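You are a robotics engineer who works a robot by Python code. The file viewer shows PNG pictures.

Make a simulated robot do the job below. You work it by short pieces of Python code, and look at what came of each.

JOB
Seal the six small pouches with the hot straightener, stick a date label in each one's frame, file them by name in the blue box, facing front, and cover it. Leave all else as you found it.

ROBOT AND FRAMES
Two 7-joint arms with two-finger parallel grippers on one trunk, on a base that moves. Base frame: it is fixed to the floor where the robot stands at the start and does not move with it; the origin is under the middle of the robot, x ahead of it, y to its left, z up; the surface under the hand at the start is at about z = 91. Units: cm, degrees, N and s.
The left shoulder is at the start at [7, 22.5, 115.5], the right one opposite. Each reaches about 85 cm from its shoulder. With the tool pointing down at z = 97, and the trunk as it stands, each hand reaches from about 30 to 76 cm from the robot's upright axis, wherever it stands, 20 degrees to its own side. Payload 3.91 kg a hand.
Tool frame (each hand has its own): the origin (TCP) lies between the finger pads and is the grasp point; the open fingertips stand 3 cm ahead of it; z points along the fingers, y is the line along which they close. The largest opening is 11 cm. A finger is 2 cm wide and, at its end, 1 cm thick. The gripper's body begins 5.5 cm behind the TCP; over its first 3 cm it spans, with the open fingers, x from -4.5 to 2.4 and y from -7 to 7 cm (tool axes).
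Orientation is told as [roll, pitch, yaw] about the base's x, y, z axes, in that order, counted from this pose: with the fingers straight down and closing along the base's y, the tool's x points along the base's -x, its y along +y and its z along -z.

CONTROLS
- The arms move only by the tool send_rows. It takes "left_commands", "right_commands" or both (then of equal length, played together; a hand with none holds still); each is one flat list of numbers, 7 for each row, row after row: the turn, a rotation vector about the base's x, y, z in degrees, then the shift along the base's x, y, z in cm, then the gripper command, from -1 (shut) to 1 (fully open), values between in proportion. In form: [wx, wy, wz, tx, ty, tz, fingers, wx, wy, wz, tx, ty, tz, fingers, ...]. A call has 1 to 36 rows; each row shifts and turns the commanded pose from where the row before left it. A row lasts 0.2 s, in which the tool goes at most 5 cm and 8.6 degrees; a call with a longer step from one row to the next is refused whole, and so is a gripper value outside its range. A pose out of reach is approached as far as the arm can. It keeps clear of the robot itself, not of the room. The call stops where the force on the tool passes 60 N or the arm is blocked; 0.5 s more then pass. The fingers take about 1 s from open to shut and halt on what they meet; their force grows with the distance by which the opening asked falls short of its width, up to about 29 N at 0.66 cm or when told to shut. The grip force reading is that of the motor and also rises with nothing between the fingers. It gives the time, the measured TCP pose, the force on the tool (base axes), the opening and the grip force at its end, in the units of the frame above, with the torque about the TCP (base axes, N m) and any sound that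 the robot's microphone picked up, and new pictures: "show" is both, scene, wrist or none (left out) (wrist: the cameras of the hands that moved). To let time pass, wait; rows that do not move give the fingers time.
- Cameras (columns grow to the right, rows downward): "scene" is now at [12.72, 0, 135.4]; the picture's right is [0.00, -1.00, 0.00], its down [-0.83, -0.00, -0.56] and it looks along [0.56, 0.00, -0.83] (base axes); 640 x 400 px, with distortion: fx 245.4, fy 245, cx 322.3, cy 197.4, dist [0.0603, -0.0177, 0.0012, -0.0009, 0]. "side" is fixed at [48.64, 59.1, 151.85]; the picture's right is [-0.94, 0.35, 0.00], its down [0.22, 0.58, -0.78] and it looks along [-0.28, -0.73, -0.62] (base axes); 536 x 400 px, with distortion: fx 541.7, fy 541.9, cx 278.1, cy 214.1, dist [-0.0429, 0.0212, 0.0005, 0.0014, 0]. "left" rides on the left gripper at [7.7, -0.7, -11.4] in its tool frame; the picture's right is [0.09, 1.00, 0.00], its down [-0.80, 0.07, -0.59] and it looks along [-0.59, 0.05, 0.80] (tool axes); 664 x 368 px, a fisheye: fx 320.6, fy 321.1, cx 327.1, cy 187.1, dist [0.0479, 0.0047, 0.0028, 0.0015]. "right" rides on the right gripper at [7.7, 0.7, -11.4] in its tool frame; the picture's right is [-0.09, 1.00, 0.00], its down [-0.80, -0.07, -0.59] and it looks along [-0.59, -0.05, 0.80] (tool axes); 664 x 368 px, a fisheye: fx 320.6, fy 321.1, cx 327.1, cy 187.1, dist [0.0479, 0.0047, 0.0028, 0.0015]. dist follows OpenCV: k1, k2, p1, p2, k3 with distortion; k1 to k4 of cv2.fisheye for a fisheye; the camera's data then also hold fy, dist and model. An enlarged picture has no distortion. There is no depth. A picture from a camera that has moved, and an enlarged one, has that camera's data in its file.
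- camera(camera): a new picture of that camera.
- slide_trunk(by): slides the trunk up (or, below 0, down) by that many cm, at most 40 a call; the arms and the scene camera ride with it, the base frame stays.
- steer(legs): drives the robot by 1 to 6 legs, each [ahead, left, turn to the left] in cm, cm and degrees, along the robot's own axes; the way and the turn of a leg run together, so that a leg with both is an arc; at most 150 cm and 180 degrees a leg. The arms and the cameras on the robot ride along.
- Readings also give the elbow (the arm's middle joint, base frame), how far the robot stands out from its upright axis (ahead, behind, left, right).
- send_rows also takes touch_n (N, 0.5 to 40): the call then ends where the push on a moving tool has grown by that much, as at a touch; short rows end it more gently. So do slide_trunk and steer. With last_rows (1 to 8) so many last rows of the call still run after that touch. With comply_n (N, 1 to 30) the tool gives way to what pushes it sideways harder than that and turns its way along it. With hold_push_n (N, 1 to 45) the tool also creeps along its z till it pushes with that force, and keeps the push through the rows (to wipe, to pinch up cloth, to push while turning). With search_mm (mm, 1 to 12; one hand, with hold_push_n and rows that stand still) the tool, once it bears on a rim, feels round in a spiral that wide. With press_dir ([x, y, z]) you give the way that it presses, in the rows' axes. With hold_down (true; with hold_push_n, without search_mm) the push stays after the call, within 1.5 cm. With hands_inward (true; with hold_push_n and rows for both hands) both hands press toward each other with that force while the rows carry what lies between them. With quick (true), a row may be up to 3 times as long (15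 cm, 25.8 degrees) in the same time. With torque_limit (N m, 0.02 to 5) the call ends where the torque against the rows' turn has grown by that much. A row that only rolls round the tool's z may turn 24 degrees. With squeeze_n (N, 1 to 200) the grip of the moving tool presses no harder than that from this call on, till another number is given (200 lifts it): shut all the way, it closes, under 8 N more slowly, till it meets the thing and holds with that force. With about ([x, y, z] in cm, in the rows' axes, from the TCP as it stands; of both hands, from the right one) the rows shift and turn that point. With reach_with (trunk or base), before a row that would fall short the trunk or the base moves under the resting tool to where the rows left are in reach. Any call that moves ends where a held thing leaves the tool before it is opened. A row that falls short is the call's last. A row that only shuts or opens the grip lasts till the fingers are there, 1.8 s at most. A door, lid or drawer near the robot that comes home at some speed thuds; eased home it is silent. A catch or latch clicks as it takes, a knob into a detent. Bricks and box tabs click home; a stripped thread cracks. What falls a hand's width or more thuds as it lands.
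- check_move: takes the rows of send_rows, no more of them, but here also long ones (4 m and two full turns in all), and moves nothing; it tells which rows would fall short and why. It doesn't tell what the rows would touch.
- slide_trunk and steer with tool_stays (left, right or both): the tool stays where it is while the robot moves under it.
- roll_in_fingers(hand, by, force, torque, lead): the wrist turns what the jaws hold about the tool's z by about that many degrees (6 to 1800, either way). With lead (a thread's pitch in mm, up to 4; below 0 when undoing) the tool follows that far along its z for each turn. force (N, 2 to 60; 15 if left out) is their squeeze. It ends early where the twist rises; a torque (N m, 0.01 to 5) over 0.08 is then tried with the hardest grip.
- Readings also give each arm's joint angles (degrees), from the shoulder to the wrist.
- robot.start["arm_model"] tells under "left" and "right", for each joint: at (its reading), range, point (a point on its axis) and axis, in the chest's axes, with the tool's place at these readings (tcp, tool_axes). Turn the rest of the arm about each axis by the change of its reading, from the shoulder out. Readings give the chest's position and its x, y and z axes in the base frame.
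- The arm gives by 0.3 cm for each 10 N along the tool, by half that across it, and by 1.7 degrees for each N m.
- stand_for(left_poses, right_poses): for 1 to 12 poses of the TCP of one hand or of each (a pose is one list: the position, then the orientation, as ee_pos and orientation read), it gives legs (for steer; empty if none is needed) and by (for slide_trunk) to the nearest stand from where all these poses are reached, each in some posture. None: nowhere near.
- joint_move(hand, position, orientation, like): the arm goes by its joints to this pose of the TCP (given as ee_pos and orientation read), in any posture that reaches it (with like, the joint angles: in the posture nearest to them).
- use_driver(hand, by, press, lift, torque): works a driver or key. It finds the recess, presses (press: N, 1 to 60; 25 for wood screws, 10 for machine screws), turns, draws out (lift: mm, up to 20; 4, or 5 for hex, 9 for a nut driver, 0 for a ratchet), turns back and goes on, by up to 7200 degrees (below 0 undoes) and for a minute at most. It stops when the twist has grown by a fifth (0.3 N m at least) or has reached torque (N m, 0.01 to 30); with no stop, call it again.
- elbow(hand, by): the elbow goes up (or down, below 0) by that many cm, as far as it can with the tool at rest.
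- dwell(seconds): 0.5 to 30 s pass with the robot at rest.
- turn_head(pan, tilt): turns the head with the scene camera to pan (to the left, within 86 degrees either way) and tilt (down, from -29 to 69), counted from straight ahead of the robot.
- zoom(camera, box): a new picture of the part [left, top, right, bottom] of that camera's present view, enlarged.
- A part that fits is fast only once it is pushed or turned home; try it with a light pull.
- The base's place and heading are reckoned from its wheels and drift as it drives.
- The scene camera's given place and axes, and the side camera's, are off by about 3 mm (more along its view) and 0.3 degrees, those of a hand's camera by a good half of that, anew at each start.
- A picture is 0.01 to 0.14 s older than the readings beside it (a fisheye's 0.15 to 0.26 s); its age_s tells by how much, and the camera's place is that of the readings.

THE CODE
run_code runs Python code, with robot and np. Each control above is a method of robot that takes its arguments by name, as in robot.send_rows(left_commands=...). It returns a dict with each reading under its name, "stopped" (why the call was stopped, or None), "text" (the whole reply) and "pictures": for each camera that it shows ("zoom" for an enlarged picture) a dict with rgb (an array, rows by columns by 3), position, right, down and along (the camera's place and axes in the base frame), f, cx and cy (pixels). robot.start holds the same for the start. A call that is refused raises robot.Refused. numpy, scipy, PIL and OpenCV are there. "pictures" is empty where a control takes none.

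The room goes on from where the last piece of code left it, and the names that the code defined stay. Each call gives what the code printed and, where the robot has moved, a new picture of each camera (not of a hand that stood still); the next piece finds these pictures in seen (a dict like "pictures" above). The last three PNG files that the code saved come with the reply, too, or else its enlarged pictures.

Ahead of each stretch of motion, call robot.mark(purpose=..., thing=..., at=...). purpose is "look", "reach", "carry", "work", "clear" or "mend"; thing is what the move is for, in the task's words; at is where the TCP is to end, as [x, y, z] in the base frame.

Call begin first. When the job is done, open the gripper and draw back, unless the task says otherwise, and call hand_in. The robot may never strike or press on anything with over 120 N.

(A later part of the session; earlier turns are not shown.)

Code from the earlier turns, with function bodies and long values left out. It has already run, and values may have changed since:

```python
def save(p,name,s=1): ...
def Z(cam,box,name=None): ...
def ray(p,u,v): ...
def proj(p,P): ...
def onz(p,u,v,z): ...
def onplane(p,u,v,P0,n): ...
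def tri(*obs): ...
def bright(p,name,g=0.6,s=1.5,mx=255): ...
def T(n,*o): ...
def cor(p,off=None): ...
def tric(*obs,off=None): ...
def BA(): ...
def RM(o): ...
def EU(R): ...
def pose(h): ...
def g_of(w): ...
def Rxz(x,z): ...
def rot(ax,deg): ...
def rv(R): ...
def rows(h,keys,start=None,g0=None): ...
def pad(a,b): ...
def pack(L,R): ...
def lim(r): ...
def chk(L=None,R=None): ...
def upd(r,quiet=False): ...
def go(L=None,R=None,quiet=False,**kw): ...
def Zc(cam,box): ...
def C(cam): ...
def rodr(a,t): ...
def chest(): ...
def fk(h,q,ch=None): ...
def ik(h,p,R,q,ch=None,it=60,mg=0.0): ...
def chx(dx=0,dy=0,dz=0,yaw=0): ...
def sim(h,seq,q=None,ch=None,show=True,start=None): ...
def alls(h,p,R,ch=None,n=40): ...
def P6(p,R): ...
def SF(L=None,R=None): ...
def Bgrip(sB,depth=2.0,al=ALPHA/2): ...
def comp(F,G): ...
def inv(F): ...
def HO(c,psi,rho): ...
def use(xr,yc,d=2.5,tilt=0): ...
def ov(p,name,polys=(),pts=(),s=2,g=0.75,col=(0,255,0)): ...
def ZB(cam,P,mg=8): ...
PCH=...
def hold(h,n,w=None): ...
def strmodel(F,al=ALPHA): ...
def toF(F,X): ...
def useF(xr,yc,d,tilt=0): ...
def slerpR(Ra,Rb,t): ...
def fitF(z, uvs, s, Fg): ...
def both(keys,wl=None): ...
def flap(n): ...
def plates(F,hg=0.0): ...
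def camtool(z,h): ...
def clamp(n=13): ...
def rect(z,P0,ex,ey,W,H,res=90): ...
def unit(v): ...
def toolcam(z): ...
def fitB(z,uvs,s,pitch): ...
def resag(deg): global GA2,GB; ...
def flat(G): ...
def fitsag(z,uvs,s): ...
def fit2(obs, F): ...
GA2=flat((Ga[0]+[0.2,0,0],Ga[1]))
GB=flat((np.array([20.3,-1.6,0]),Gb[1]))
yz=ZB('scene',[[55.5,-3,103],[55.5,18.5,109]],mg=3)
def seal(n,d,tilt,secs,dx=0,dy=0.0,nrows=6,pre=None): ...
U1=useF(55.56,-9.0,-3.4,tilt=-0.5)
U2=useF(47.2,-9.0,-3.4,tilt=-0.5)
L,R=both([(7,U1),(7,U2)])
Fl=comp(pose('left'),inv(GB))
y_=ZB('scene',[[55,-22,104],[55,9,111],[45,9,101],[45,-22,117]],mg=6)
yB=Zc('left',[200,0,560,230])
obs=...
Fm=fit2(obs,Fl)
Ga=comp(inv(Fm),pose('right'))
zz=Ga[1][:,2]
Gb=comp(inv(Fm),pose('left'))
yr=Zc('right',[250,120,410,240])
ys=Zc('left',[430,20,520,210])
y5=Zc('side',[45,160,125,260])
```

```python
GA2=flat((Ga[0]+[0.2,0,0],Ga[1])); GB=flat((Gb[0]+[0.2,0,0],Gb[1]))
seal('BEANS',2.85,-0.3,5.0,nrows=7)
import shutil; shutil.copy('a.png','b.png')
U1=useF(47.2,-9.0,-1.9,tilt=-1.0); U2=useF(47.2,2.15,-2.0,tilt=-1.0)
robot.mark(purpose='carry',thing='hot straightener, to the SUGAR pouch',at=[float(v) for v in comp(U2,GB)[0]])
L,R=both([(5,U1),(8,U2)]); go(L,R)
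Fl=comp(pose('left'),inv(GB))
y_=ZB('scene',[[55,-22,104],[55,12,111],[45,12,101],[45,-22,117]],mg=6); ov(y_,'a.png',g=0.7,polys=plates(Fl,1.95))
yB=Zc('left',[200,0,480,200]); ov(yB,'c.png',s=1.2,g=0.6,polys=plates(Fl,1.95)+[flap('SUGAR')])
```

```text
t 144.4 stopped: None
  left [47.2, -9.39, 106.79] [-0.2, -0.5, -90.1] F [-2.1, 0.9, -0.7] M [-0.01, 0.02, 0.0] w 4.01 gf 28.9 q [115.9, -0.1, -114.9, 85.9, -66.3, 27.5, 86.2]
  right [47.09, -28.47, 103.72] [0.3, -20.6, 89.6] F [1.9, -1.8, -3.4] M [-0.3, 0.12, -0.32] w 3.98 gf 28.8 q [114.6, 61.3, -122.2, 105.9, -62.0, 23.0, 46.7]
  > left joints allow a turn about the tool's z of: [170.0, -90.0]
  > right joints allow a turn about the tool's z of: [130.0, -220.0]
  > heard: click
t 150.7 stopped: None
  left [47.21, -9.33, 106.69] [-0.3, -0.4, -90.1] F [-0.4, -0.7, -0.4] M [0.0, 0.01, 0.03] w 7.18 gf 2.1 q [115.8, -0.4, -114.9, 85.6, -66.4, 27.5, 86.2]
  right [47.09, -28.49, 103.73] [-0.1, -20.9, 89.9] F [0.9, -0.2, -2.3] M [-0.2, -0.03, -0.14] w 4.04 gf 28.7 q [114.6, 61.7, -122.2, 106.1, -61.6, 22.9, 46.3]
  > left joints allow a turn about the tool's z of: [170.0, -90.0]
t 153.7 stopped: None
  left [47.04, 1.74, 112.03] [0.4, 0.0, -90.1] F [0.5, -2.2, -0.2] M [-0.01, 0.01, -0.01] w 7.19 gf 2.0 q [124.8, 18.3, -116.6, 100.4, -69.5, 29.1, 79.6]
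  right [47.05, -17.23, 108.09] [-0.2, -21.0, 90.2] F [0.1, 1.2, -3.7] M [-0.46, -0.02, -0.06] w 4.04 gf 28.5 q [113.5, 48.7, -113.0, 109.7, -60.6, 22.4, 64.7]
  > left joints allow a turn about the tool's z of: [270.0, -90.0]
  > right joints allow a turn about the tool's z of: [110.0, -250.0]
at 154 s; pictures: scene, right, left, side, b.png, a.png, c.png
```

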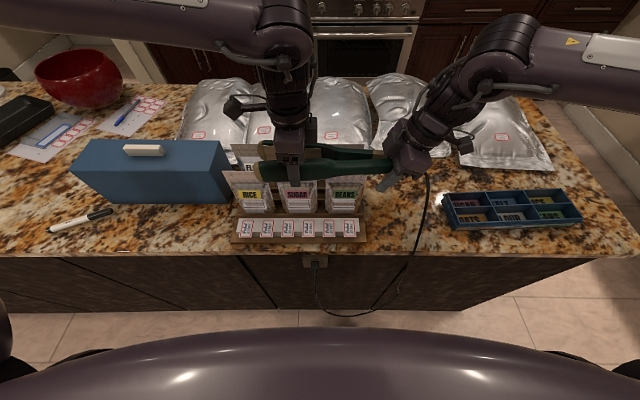

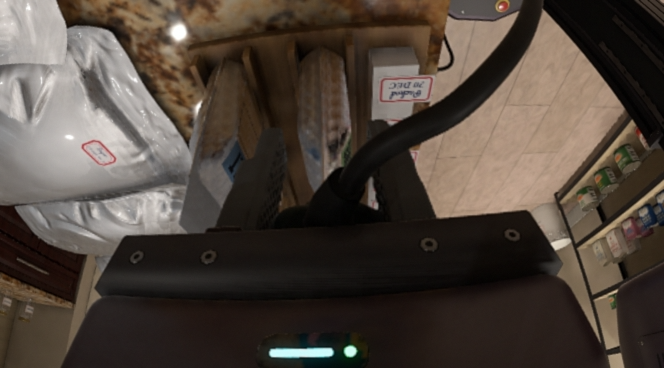

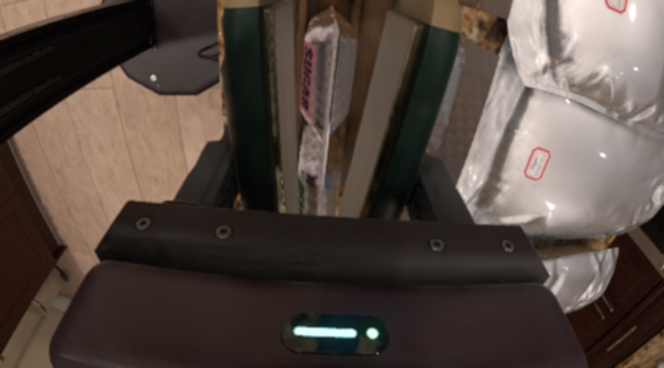

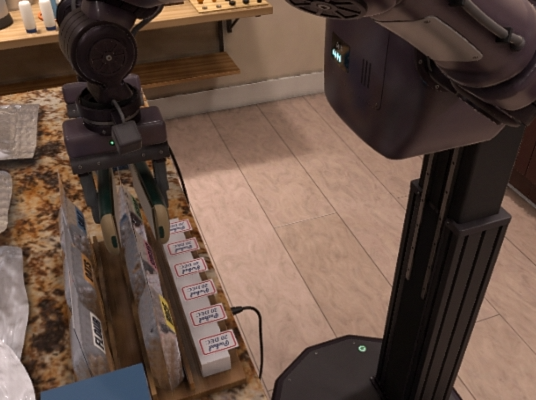

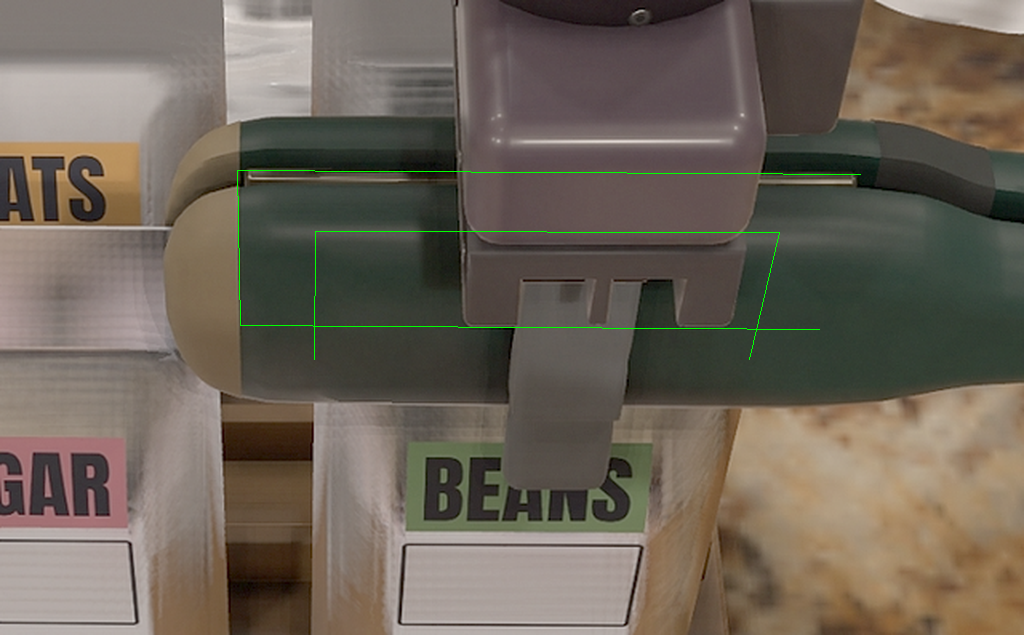

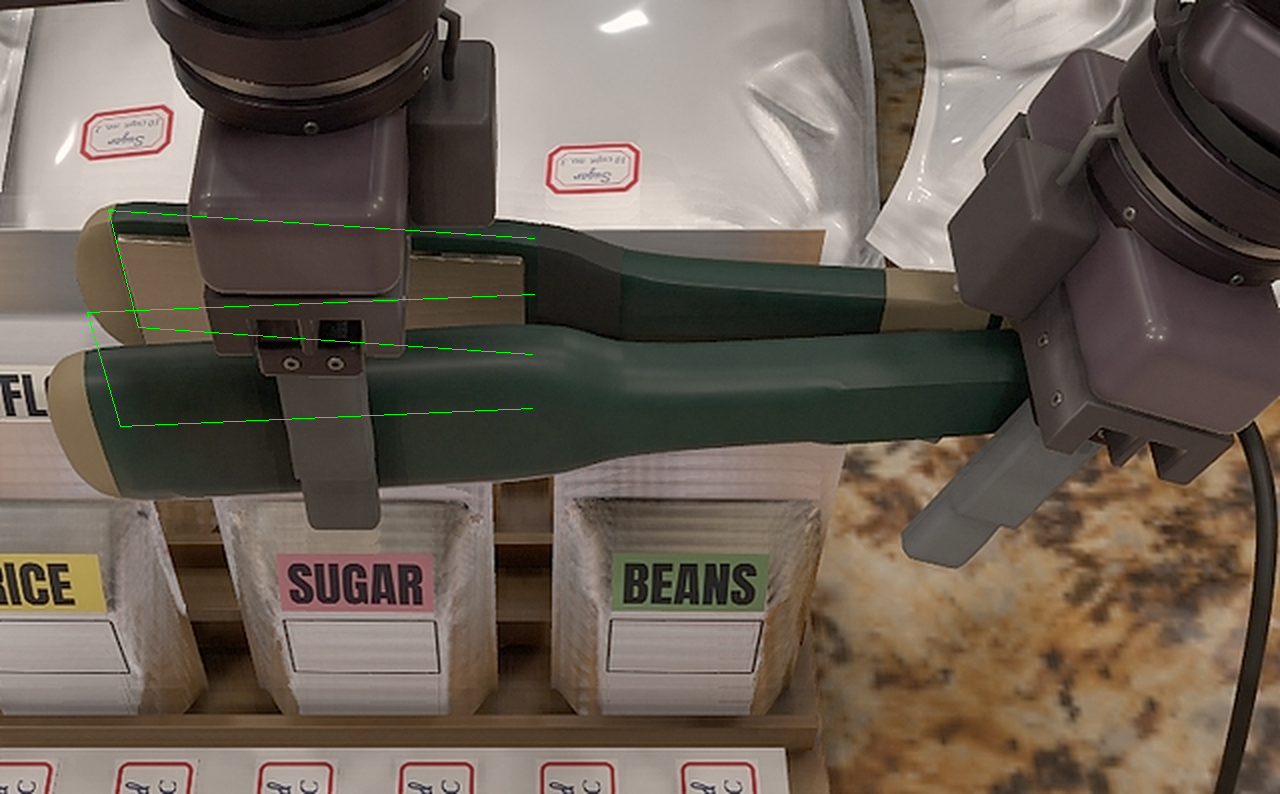

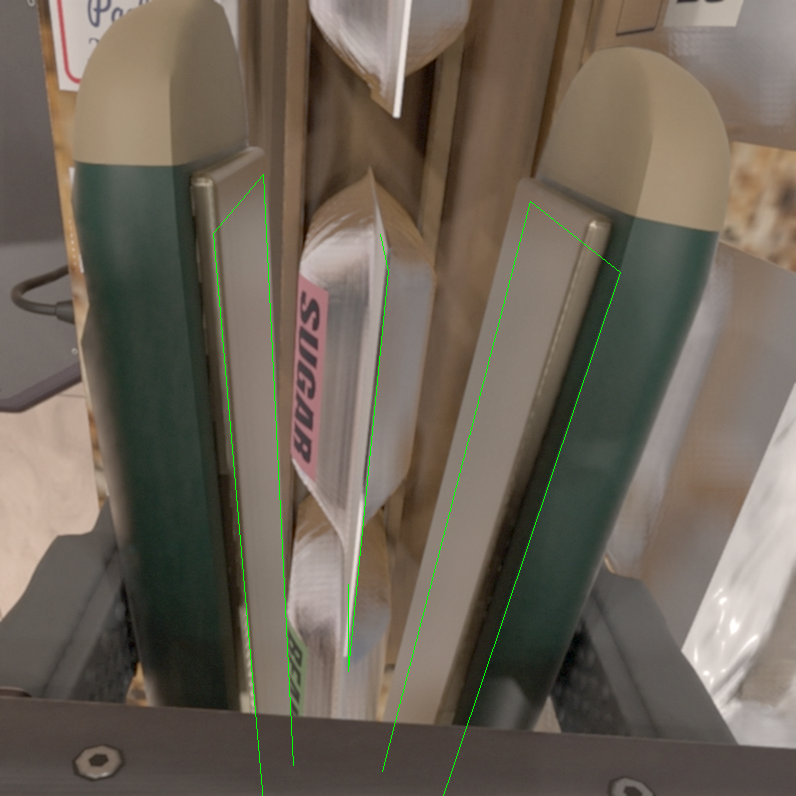

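```python
obs=[(yB,1.2,(26.5,2.4,-1),(212,181)),(yB,1.2,(26.5,2.4,1),(594,223)),(yB,1.2,(26.5,-2.4,-1),(261,151)),(yB,1.2,(26.5,-2.4,1),(522,180)),
     (y_,2,(26.5,2.4,1),(119,238)),(y_,2,(14.6,2.4,1),(523,261))]
Fm=fit2(obs,Fl); Ga=comp(inv(Fm),pose('right')); Gb=comp(inv(Fm),pose('left')); print(Ga[0],Gb[0])
GA2=flat((Ga[0]+[0.2,0,0],Ga[1])); GB=flat((Gb[0]+[0.2,0,0],Gb[1]))
seal('SUGAR',2.9,-0.3,5.0,nrows=6); shutil.copy('a.png','b.png')
U1=useF(47.2,2.15,-2.2,tilt=-1.0); U2=useF(47.5,-6,-5.5,tilt=-1.0)
robot.mark(purpose='carry',thing='hot straightener, back to its place',at=[float(v) for v in comp(U2,GB)[0]])
L,R=both([(5,U1),(6,U2)]); go(L,R)
Fl=comp(pose('left'),inv(GB))
y_=ZB('scene',[[55,-32,114],[55,12,111],[45,12,101],[45,-32,119]],mg=6); ov(y_,'a.png',g=0.7,polys=plates(Fl,1.95))
yB=Zc('left',[200,0,480,200]); ov(yB,'c.png',s=1.2,g=0.6,polys=plates(Fl,1.95))
```

```text
sag,ds,halfgap,du,dw [ 2.24  0.15  2.08 -0.06 -0.25] rms 0.09
[ 1.   -4.17  0.07] [19.87  0.24  0.06]
t 157.6 stopped: None
  left [47.16, 1.7, 107.91] [-0.2, 1.7, -89.6] F [-1.3, -0.6, -1.5] M [-0.04, -0.03, 0.28] w 4.02 gf 28.9 q [119.7, 16.2, -118.6, 99.1, -68.0, 24.7, 80.6]
  right [47.32, -17.33, 103.49] [0.5, -23.4, 89.4] F [-0.3, 0.7, -3.2] M [-0.32, 0.21, -0.27] w 3.95 gf 29.0 q [107.3, 49.0, -115.5, 107.7, -54.5, 19.0, 62.2]
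  > left joints allow a turn about the tool's z of: [270.0, -90.0]
  > right joints allow a turn about the tool's z of: [110.0, -240.0]
  > heard: click
t 164.3 stopped: None
  left [47.27, 1.63, 107.86] [-0.3, 1.9, -89.9] F [0.0, 0.1, 0.6] M [-0.04, -0.04, 0.02] w 7.14 gf 1.7 q [119.6, 16.0, -118.7, 98.9, -68.1, 24.8, 80.3]
  right [47.44, -17.29, 103.51] [0.0, -23.5, 90.0] F [0.8, -0.6, -2.9] M [-0.17, 0.02, -0.05] w 4.03 gf 28.8 q [107.4, 49.2, -115.5, 107.8, -54.2, 18.9, 61.6]
  > left joints allow a turn about the tool's z of: [270.0, -90.0]
t 167.0 stopped: None
  left [47.4, -6.41, 116.68] [0.2, 2.6, -89.8] F [-2.7, 0.6, -2.6] M [-0.05, -0.04, 0.04] w 7.14 gf 1.4 q [129.2, 1.6, -115.8, 86.2, -71.3, 40.0, 81.7]
  right [47.23, -25.29, 111.5] [0.0, -23.6, 89.8] F [2.1, 0.5, -1.6] M [-0.05, 0.08, -0.33] w 4.0 gf 28.9 q [118.8, 59.9, -114.2, 107.3, -67.9, 29.3, 52.1]
  > left joints allow a turn about the tool's z of: [280.0, -90.0]
  > right joints allow a turn about the tool's z of: [120.0, -230.0]
at 167 s; pictures: scene, right, left, side, b.png, a.png, c.png
```

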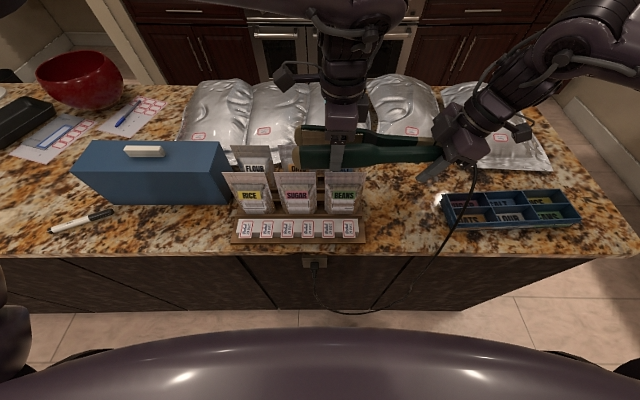

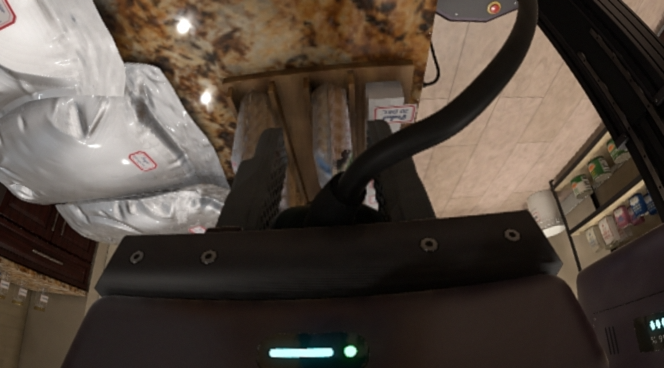

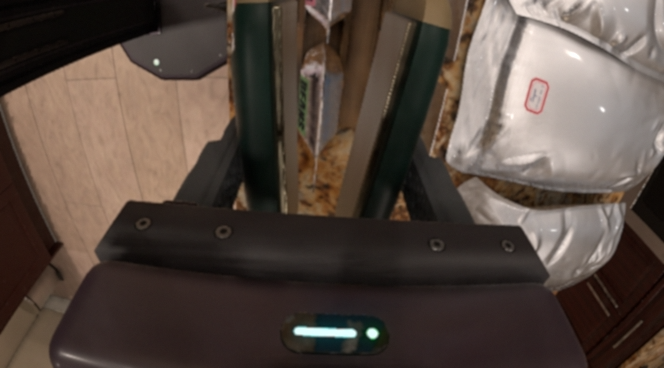

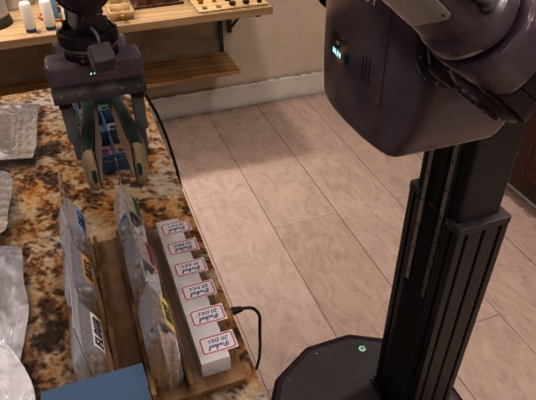

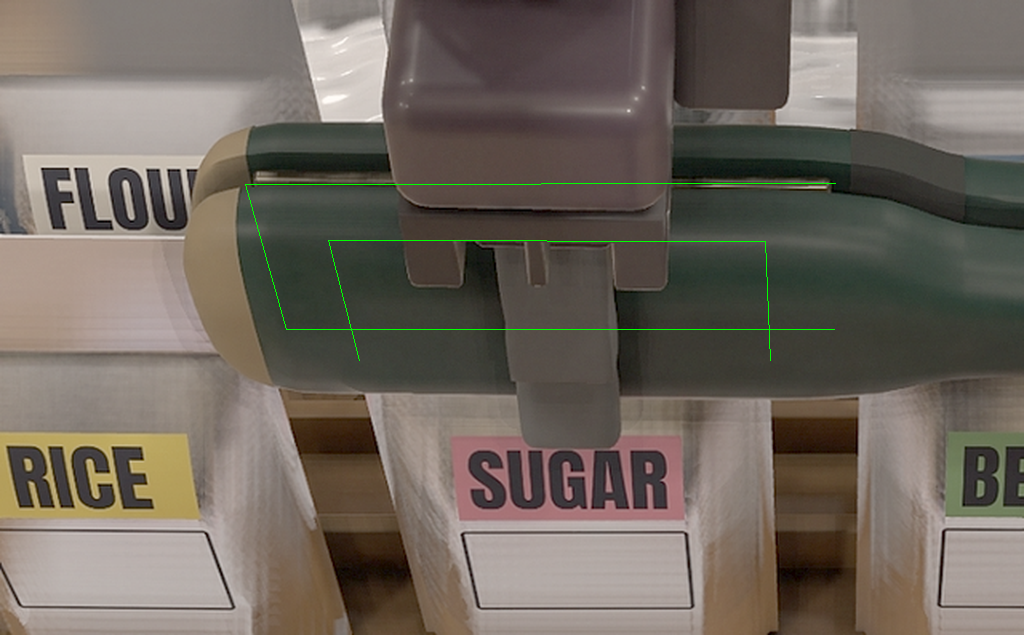

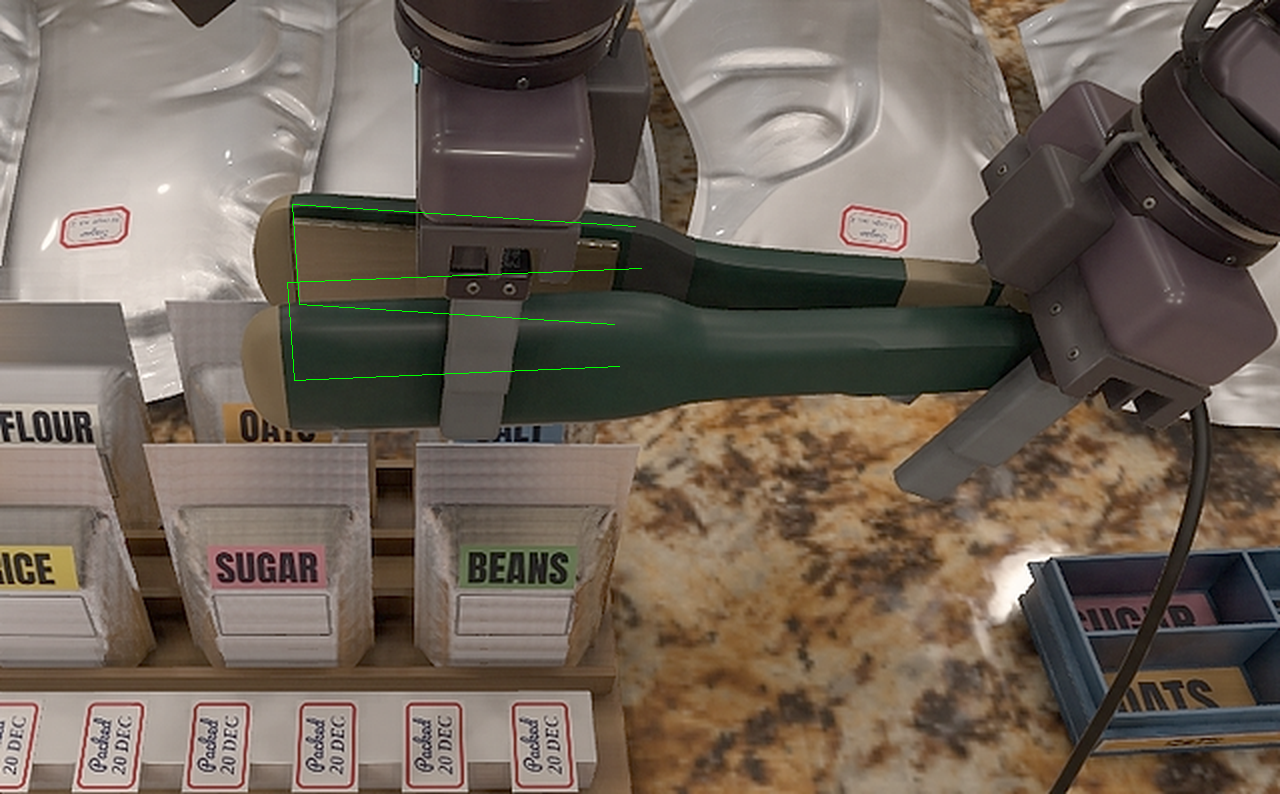

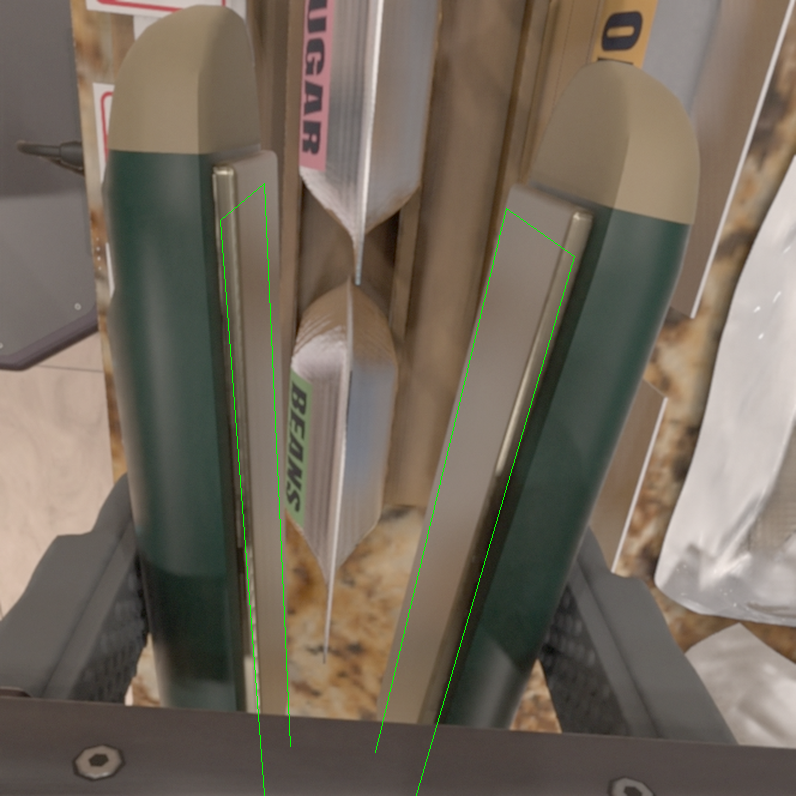

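```python
obs=[(yB,1.2,(26.5,2.4,-1),(232,169)),(yB,1.2,(26.5,2.4,1),(575,213)),(yB,1.2,(26.5,-2.4,-1),(275,154)),(yB,1.2,(26.5,-2.4,1),(513,186)),
     (y_,2,(26.5,2.4,1),(296,222)),(y_,2,(14.6,2.4,1),(617,246))]
Fm=fit2(obs,Fl); print(Fm[0],Fm[1][:,0])
Fm=(Fm[0]*[0,1,1]+[47.3,0,0],Rxz([0,Fm[1][1,0],Fm[1][2,0]],[1,0,0]))
b=np.radians(-6); GBn=(np.array([17.0,-2.7,0]),Rxz([1,0,0],[np.sin(b),-np.cos(b),0]))
Bn=comp(Fm,GBn); print(Bn[0],EU(Bn[1]))
robot.mark(purpose='reach',thing='hot straightener, near its balance point',at=[float(v) for v in Bn[0]])
L=np.vstack([hold('left',1,8.8),rows('left',[(5,*Bn,8.6)],g0=g_of(8.8)),hold('left',1,0),hold('left',2,0)])
go(L)
Fl=comp(pose('left'),inv(GBn))
y_=ZB('scene',[[50,-32,114],[50,4,111],[45,4,108],[45,-32,119]],mg=6); ov(y_,'a.png',g=0.7,polys=plates(Fl))
```

```text
sag,ds,halfgap,du,dw [ 1.5   0.27  2.05  0.11 -0.42] rms 0.12
[ 47.58 -26.19 115.61] [-0.    1.   -0.01]
[ 47.3   -9.21 112.81] [  0.    -6.32 -90.  ]
t 171.0 stopped: None
  left [47.37, -9.26, 112.59] [0.2, -6.8, -89.9] F [-0.9, 2.1, -0.4] M [-0.05, -0.07, 0.08] w 3.98 gf 28.4 q [122.2, 5.8, -113.4, 90.3, -62.0, 32.0, 87.7]
  right [47.39, -25.45, 111.46] [0.5, -23.7, 89.4] F [0.7, -2.1, -2.9] M [-0.24, -0.02, -0.2] w 3.93 gf 28.7 q [118.8, 59.7, -114.2, 106.9, -68.1, 29.6, 52.1]
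  > left joints allow a turn about the tool's z of: [290.0, -90.0]
  > heard: click
at 171 s; pictures: scene, left, side, a.png
```

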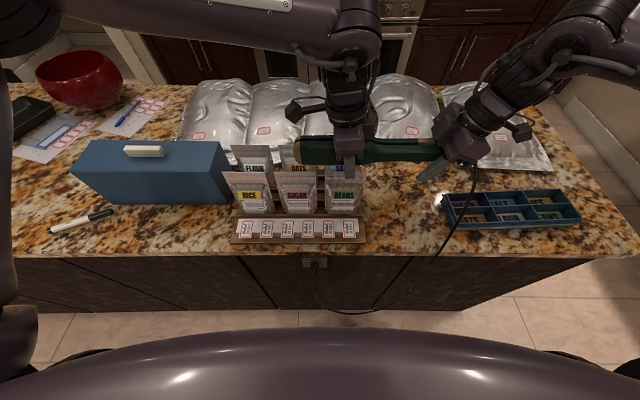

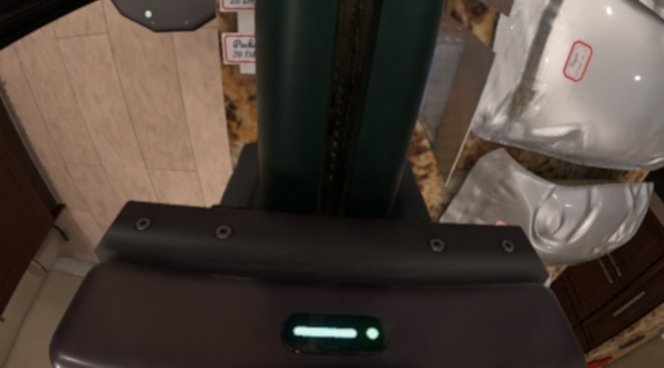

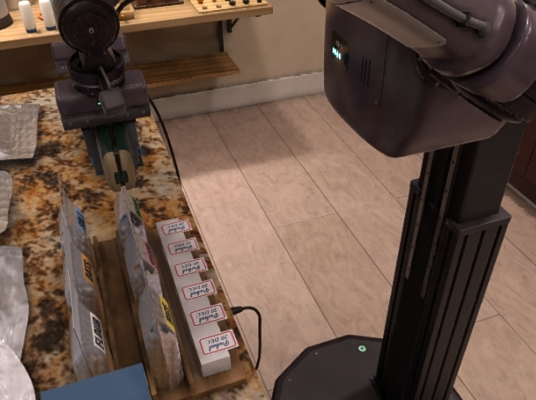

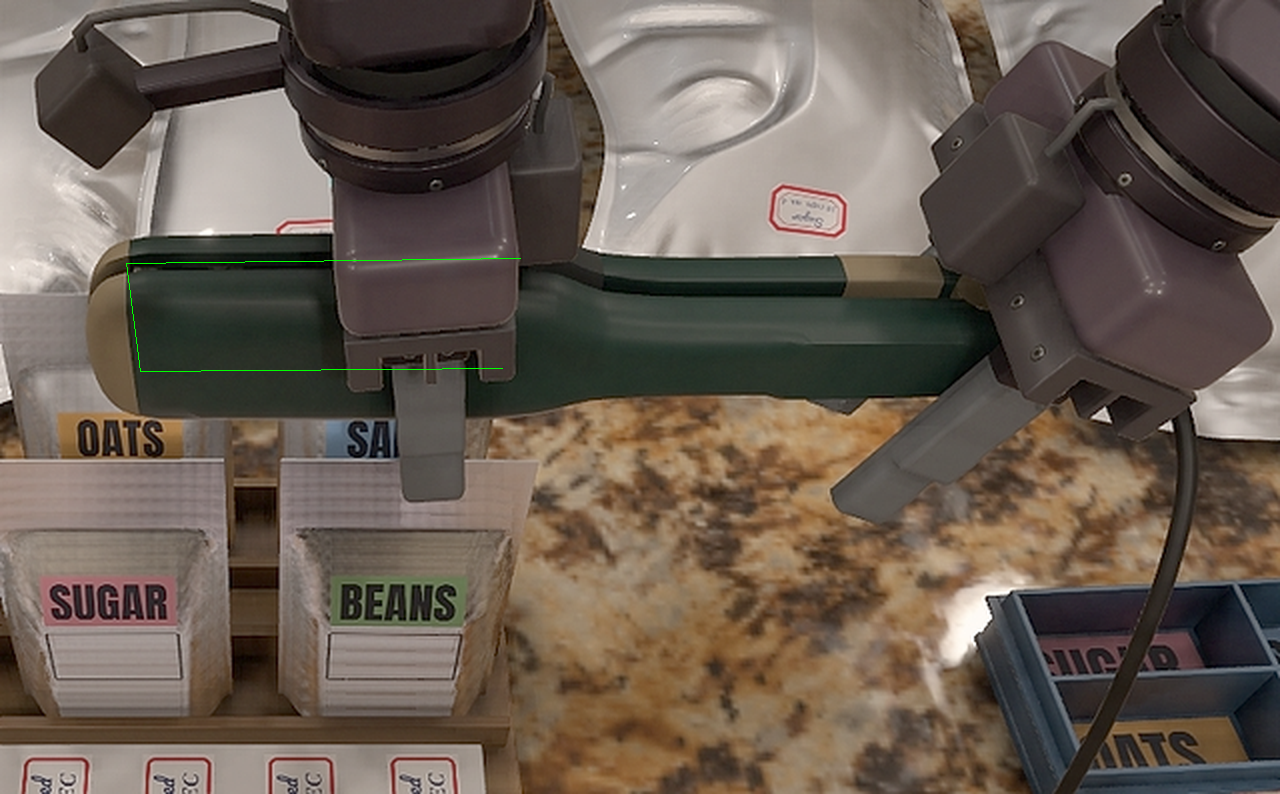

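```python
GB=(GBn[0]+[0,0.2,0],GBn[1])
GA3=(np.array([8.8,0,1.45]),rot('y',-12)@RM([0,0,0]))
FH=HO([48,-14,120],35,40); B1=comp(FH,GB); A1=comp(FH,GA3); Apre=(A1[0]-8.5*A1[1][:,2],A1[1])
pA,RAc=pose('right'); pB,RBc=pose('left')
R=np.vstack([hold('right',1,6.3),rows('right',[(6,pA-11.5*RAc[:,2],RAc,6.3),(7,[47,-29,128],slerpR(RAc,A1[1],0.5),6.5),(9,*Apre,6.5)],g0=g_of(6.3))])
L=np.vstack([hold('left',7),rows('left',[(8,(pB+B1[0])/2+[0,0,1.0],slerpR(RBc,B1[1],0.5),None),(8,*B1,None)])])
chk(L,R)
R2=np.vstack([R,rows('right',[(6,*A1,6)],start=Apre,g0=g_of(6.5))]); r=chk(L,R2)
if 'every row' in r['text']:
    robot.mark(purpose='carry',thing='hot straightener, to the right hand',at=[float(v) for v in B1[0]])
    go(L,R)
    Fl=comp(pose('left'),inv(GB))
    y=Zc('right',[200,0,470,230]); ov(y,'a.png',s=1.3,g=0.6,pts=[Fl[0]+Fl[1]@np.array(v) for v in ([10,0,2.35],[7.05,0,2.3],[0,1.55,0],[0,-1.55,0])])
    y_=ZB('scene',[Fl[0],Fl[0]+Fl[1]@[28,0,6],Fl[0]+Fl[1]@[28,0,-2]],mg=25); ov(y_,'b.png',pts=[Fl[0]+Fl[1]@np.array([0,1.55,0])])
```

```text
rows (23, np.float64(5.6), np.float64(0.7)) (23, np.float64(6.1), np.float64(2.4))
every row is in reach
rows (23, np.float64(5.6), np.float64(0.7)) (29, np.float64(6.1), np.float64(2.4))
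every row is in reach
t 176.5 stopped: None
  left [50.75, -14.5, 118.29] [50.2, -3.8, -149.5] F [1.3, 0.2, -3.8] M [0.04, -0.23, 0.0] w 3.98 gf 28.6 q [123.0, 24.3, -117.6, 109.5, -21.5, 0.9, 35.4]
  right [45.22, -23.33, 127.74] [40.2, -8.7, 28.0] F [-0.3, 0.1, -0.1] M [0.02, -0.04, 0.02] w 6.45 gf 0.0 q [138.0, 53.6, -119.7, 96.0, -74.9, 65.1, 110.1]
  > left joints allow a turn about the tool's z of: [220.0, -160.0]
  > right joints allow a turn about the tool's z of: [60.0, -300.0]
at 177 s; pictures: scene, right, left, side, a.png, b.png
```

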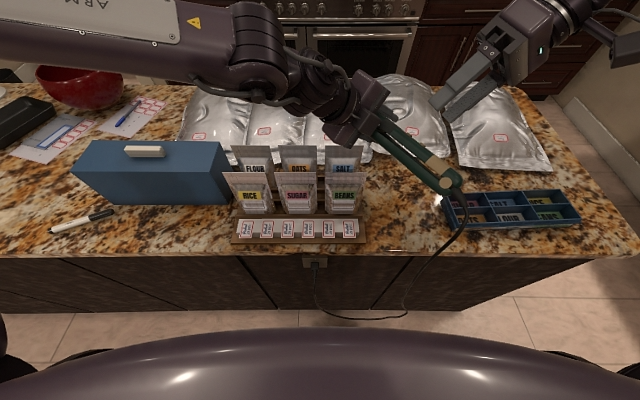

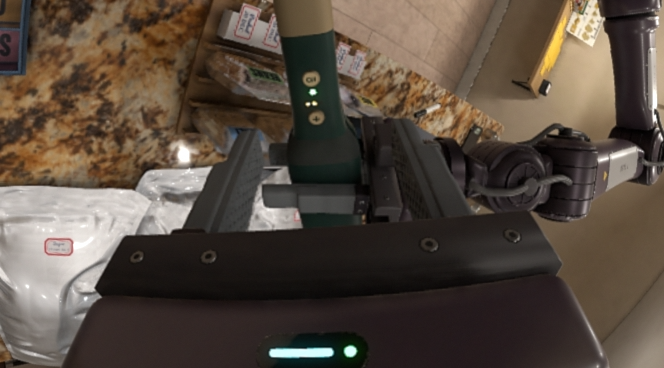

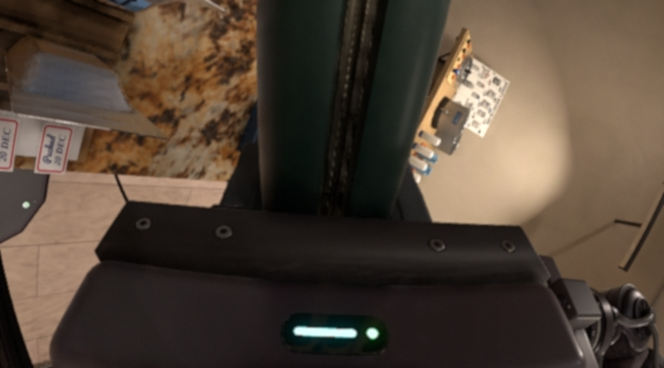

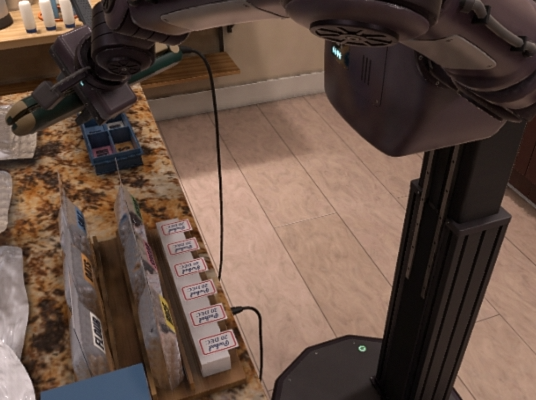

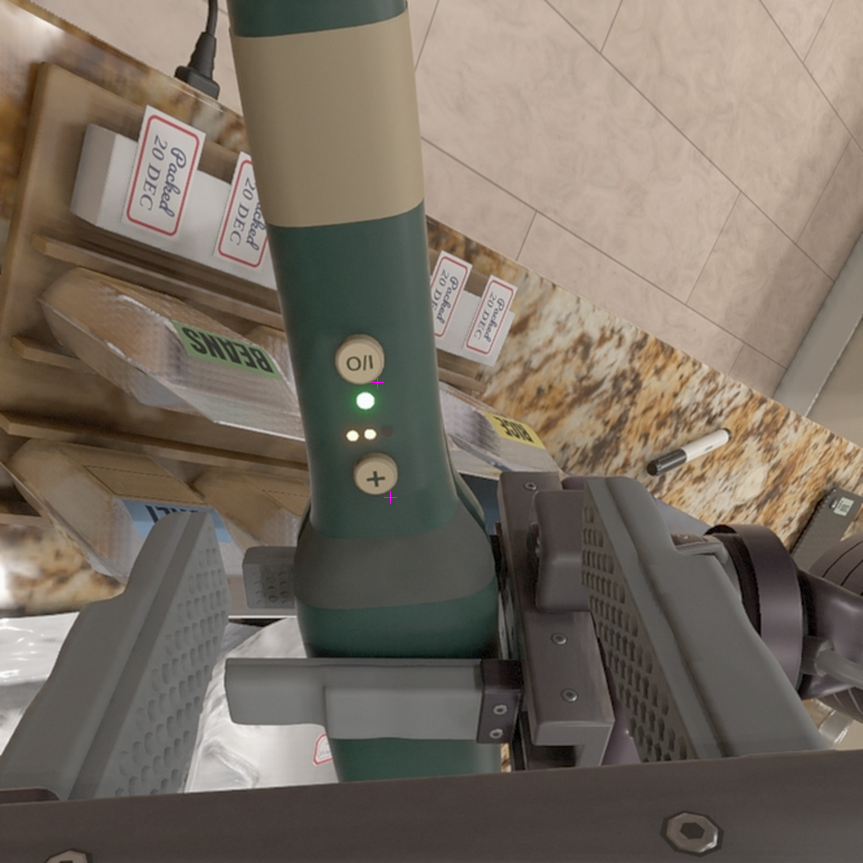

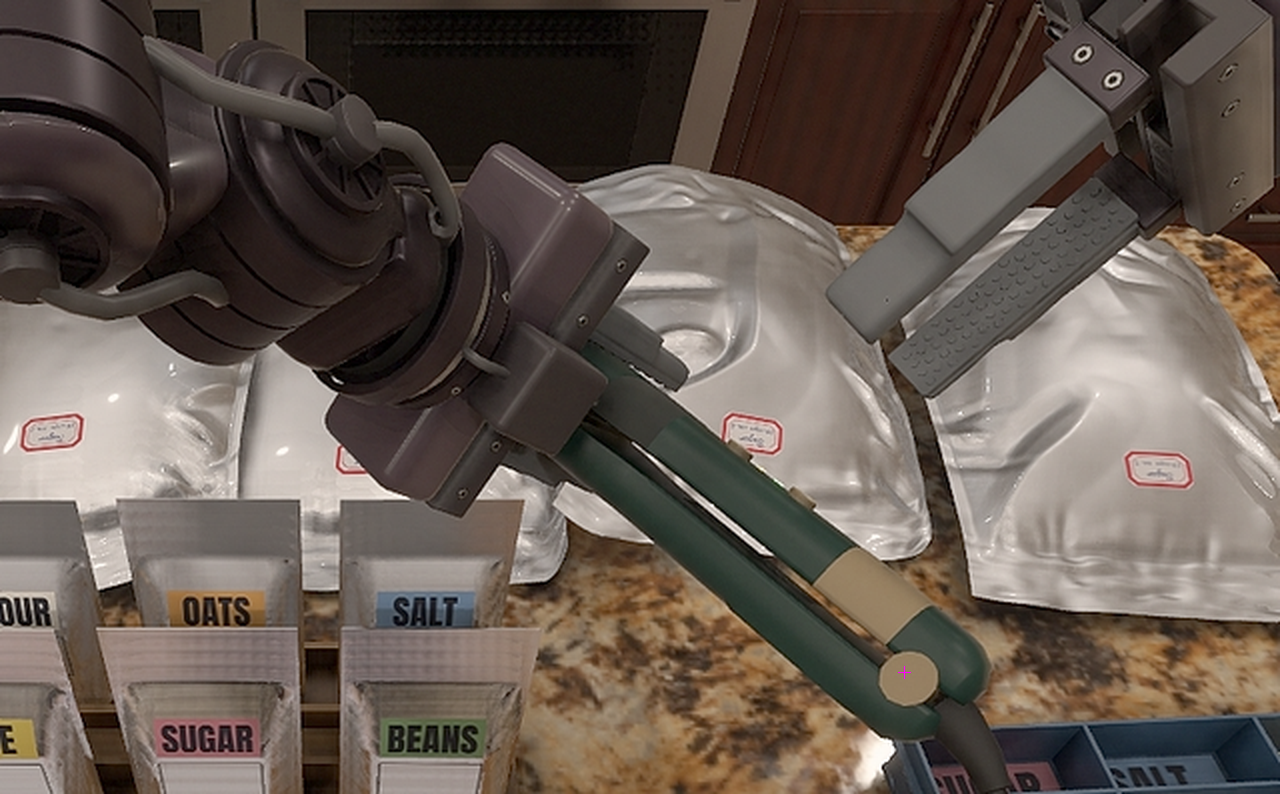

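```python
Xp,e=tri((y,375/1.3,478/1.3),(y_,744/2,447/2)); Xi,e2=tri((y,360/1.3,361/1.3),(y_,805/2,494/2))
print(toF(Fl,Xp),e,toF(Fl,Xi),e2,toF(Fl,onplane(y_,908/2,679/2,Fl[0]+Fl[1]@[0,1.1,0],Fl[1][:,1])))
dp,di=toF(Fl,Xp),toF(Fl,Xi)
w0=(dp[1]+di[1])/2; Fc=comp(Fl,(np.array([dp[0]-10.0,w0-0.1,0]),rot('z',0.7)))
A1=comp(Fc,GA3)
robot.mark(purpose='reach',thing='hot straightener, by its handle',at=[float(v) for v in A1[0]])
R=np.vstack([rows('right',[(6,*A1,5.8)]),hold('right',1,5.8),hold('right',1,0),hold('right',1,0)])
go(R=R)
GA=comp(inv(Fc),pose('right')); print(GA[0])
pB,RBc=pose('left')
robot.mark(purpose='clear',thing='hot straightener (left hand lets go)',at=[float(v) for v in pB-12*RBc[:,2]])
L=np.vstack([hold('left',1,3.9),hold('left',1,6),hold('left',1,9.5),rows('left',[(7,pB-12*RBc[:,2],RBc,9.5)],g0=g_of(9.5))])
go(L)
Fr=comp(pose('right'),inv(GA))
y=Zc('left',[200,0,470,230]); ov(y,'a.png',polys=strmodel(Fr,0),s=1.3)
y_=ZB('scene',[Fr[0],Fr[0]+Fr[1]@[28,0,6],Fr[0]+Fr[1]@[28,0,-2]],mg=25); ov(y_,'b.png',polys=strmodel(Fr,0))
```

```text
[ 9.63 -0.3   2.18] [0.08 0.08] [ 6.74 -0.29  2.16] [0.13 0.13] [-0.12  1.1  -0.15]
t 179.7 stopped: None
  left [50.8, -14.39, 118.36] [50.0, -4.0, -149.4] F [1.9, -1.1, -3.9] M [0.06, -0.17, 0.07] w 3.98 gf 29.2 q [123.1, 24.2, -117.4, 109.3, -21.8, 1.2, 35.7]
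  right [43.34, -18.89, 120.73] [40.9, -9.8, 27.8] F [-2.0, 0.2, 0.8] M [-0.05, -0.05, 0.03] w 3.62 gf 28.9 q [127.2, 59.3, -114.3, 109.1, -59.8, 53.2, 124.3]
  > right joints allow a turn about the tool's z of: [50.0, -310.0]
[ 8.79 -0.13  1.45]
t 183.1 stopped: None
  left [46.41, -6.34, 126.25] [50.3, -3.5, -149.4] F [0.2, 0.0, 0.7] M [-0.01, 0.02, -0.02] w 9.54 gf 0.1 q [135.9, 43.0, -115.1, 122.6, -29.5, 10.7, 36.6]
  right [43.35, -18.66, 120.55] [40.7, -9.6, 27.8] F [0.7, -0.1, -0.3] M [-0.15, 0.12, -0.01] w 3.62 gf 28.9 q [126.9, 59.1, -114.5, 109.0, -59.8, 53.1, 124.3]
  > left joints allow a turn about the tool's z of: [220.0, -140.0]
at 183 s; pictures: scene, right, left, side, a.png, b.png
```

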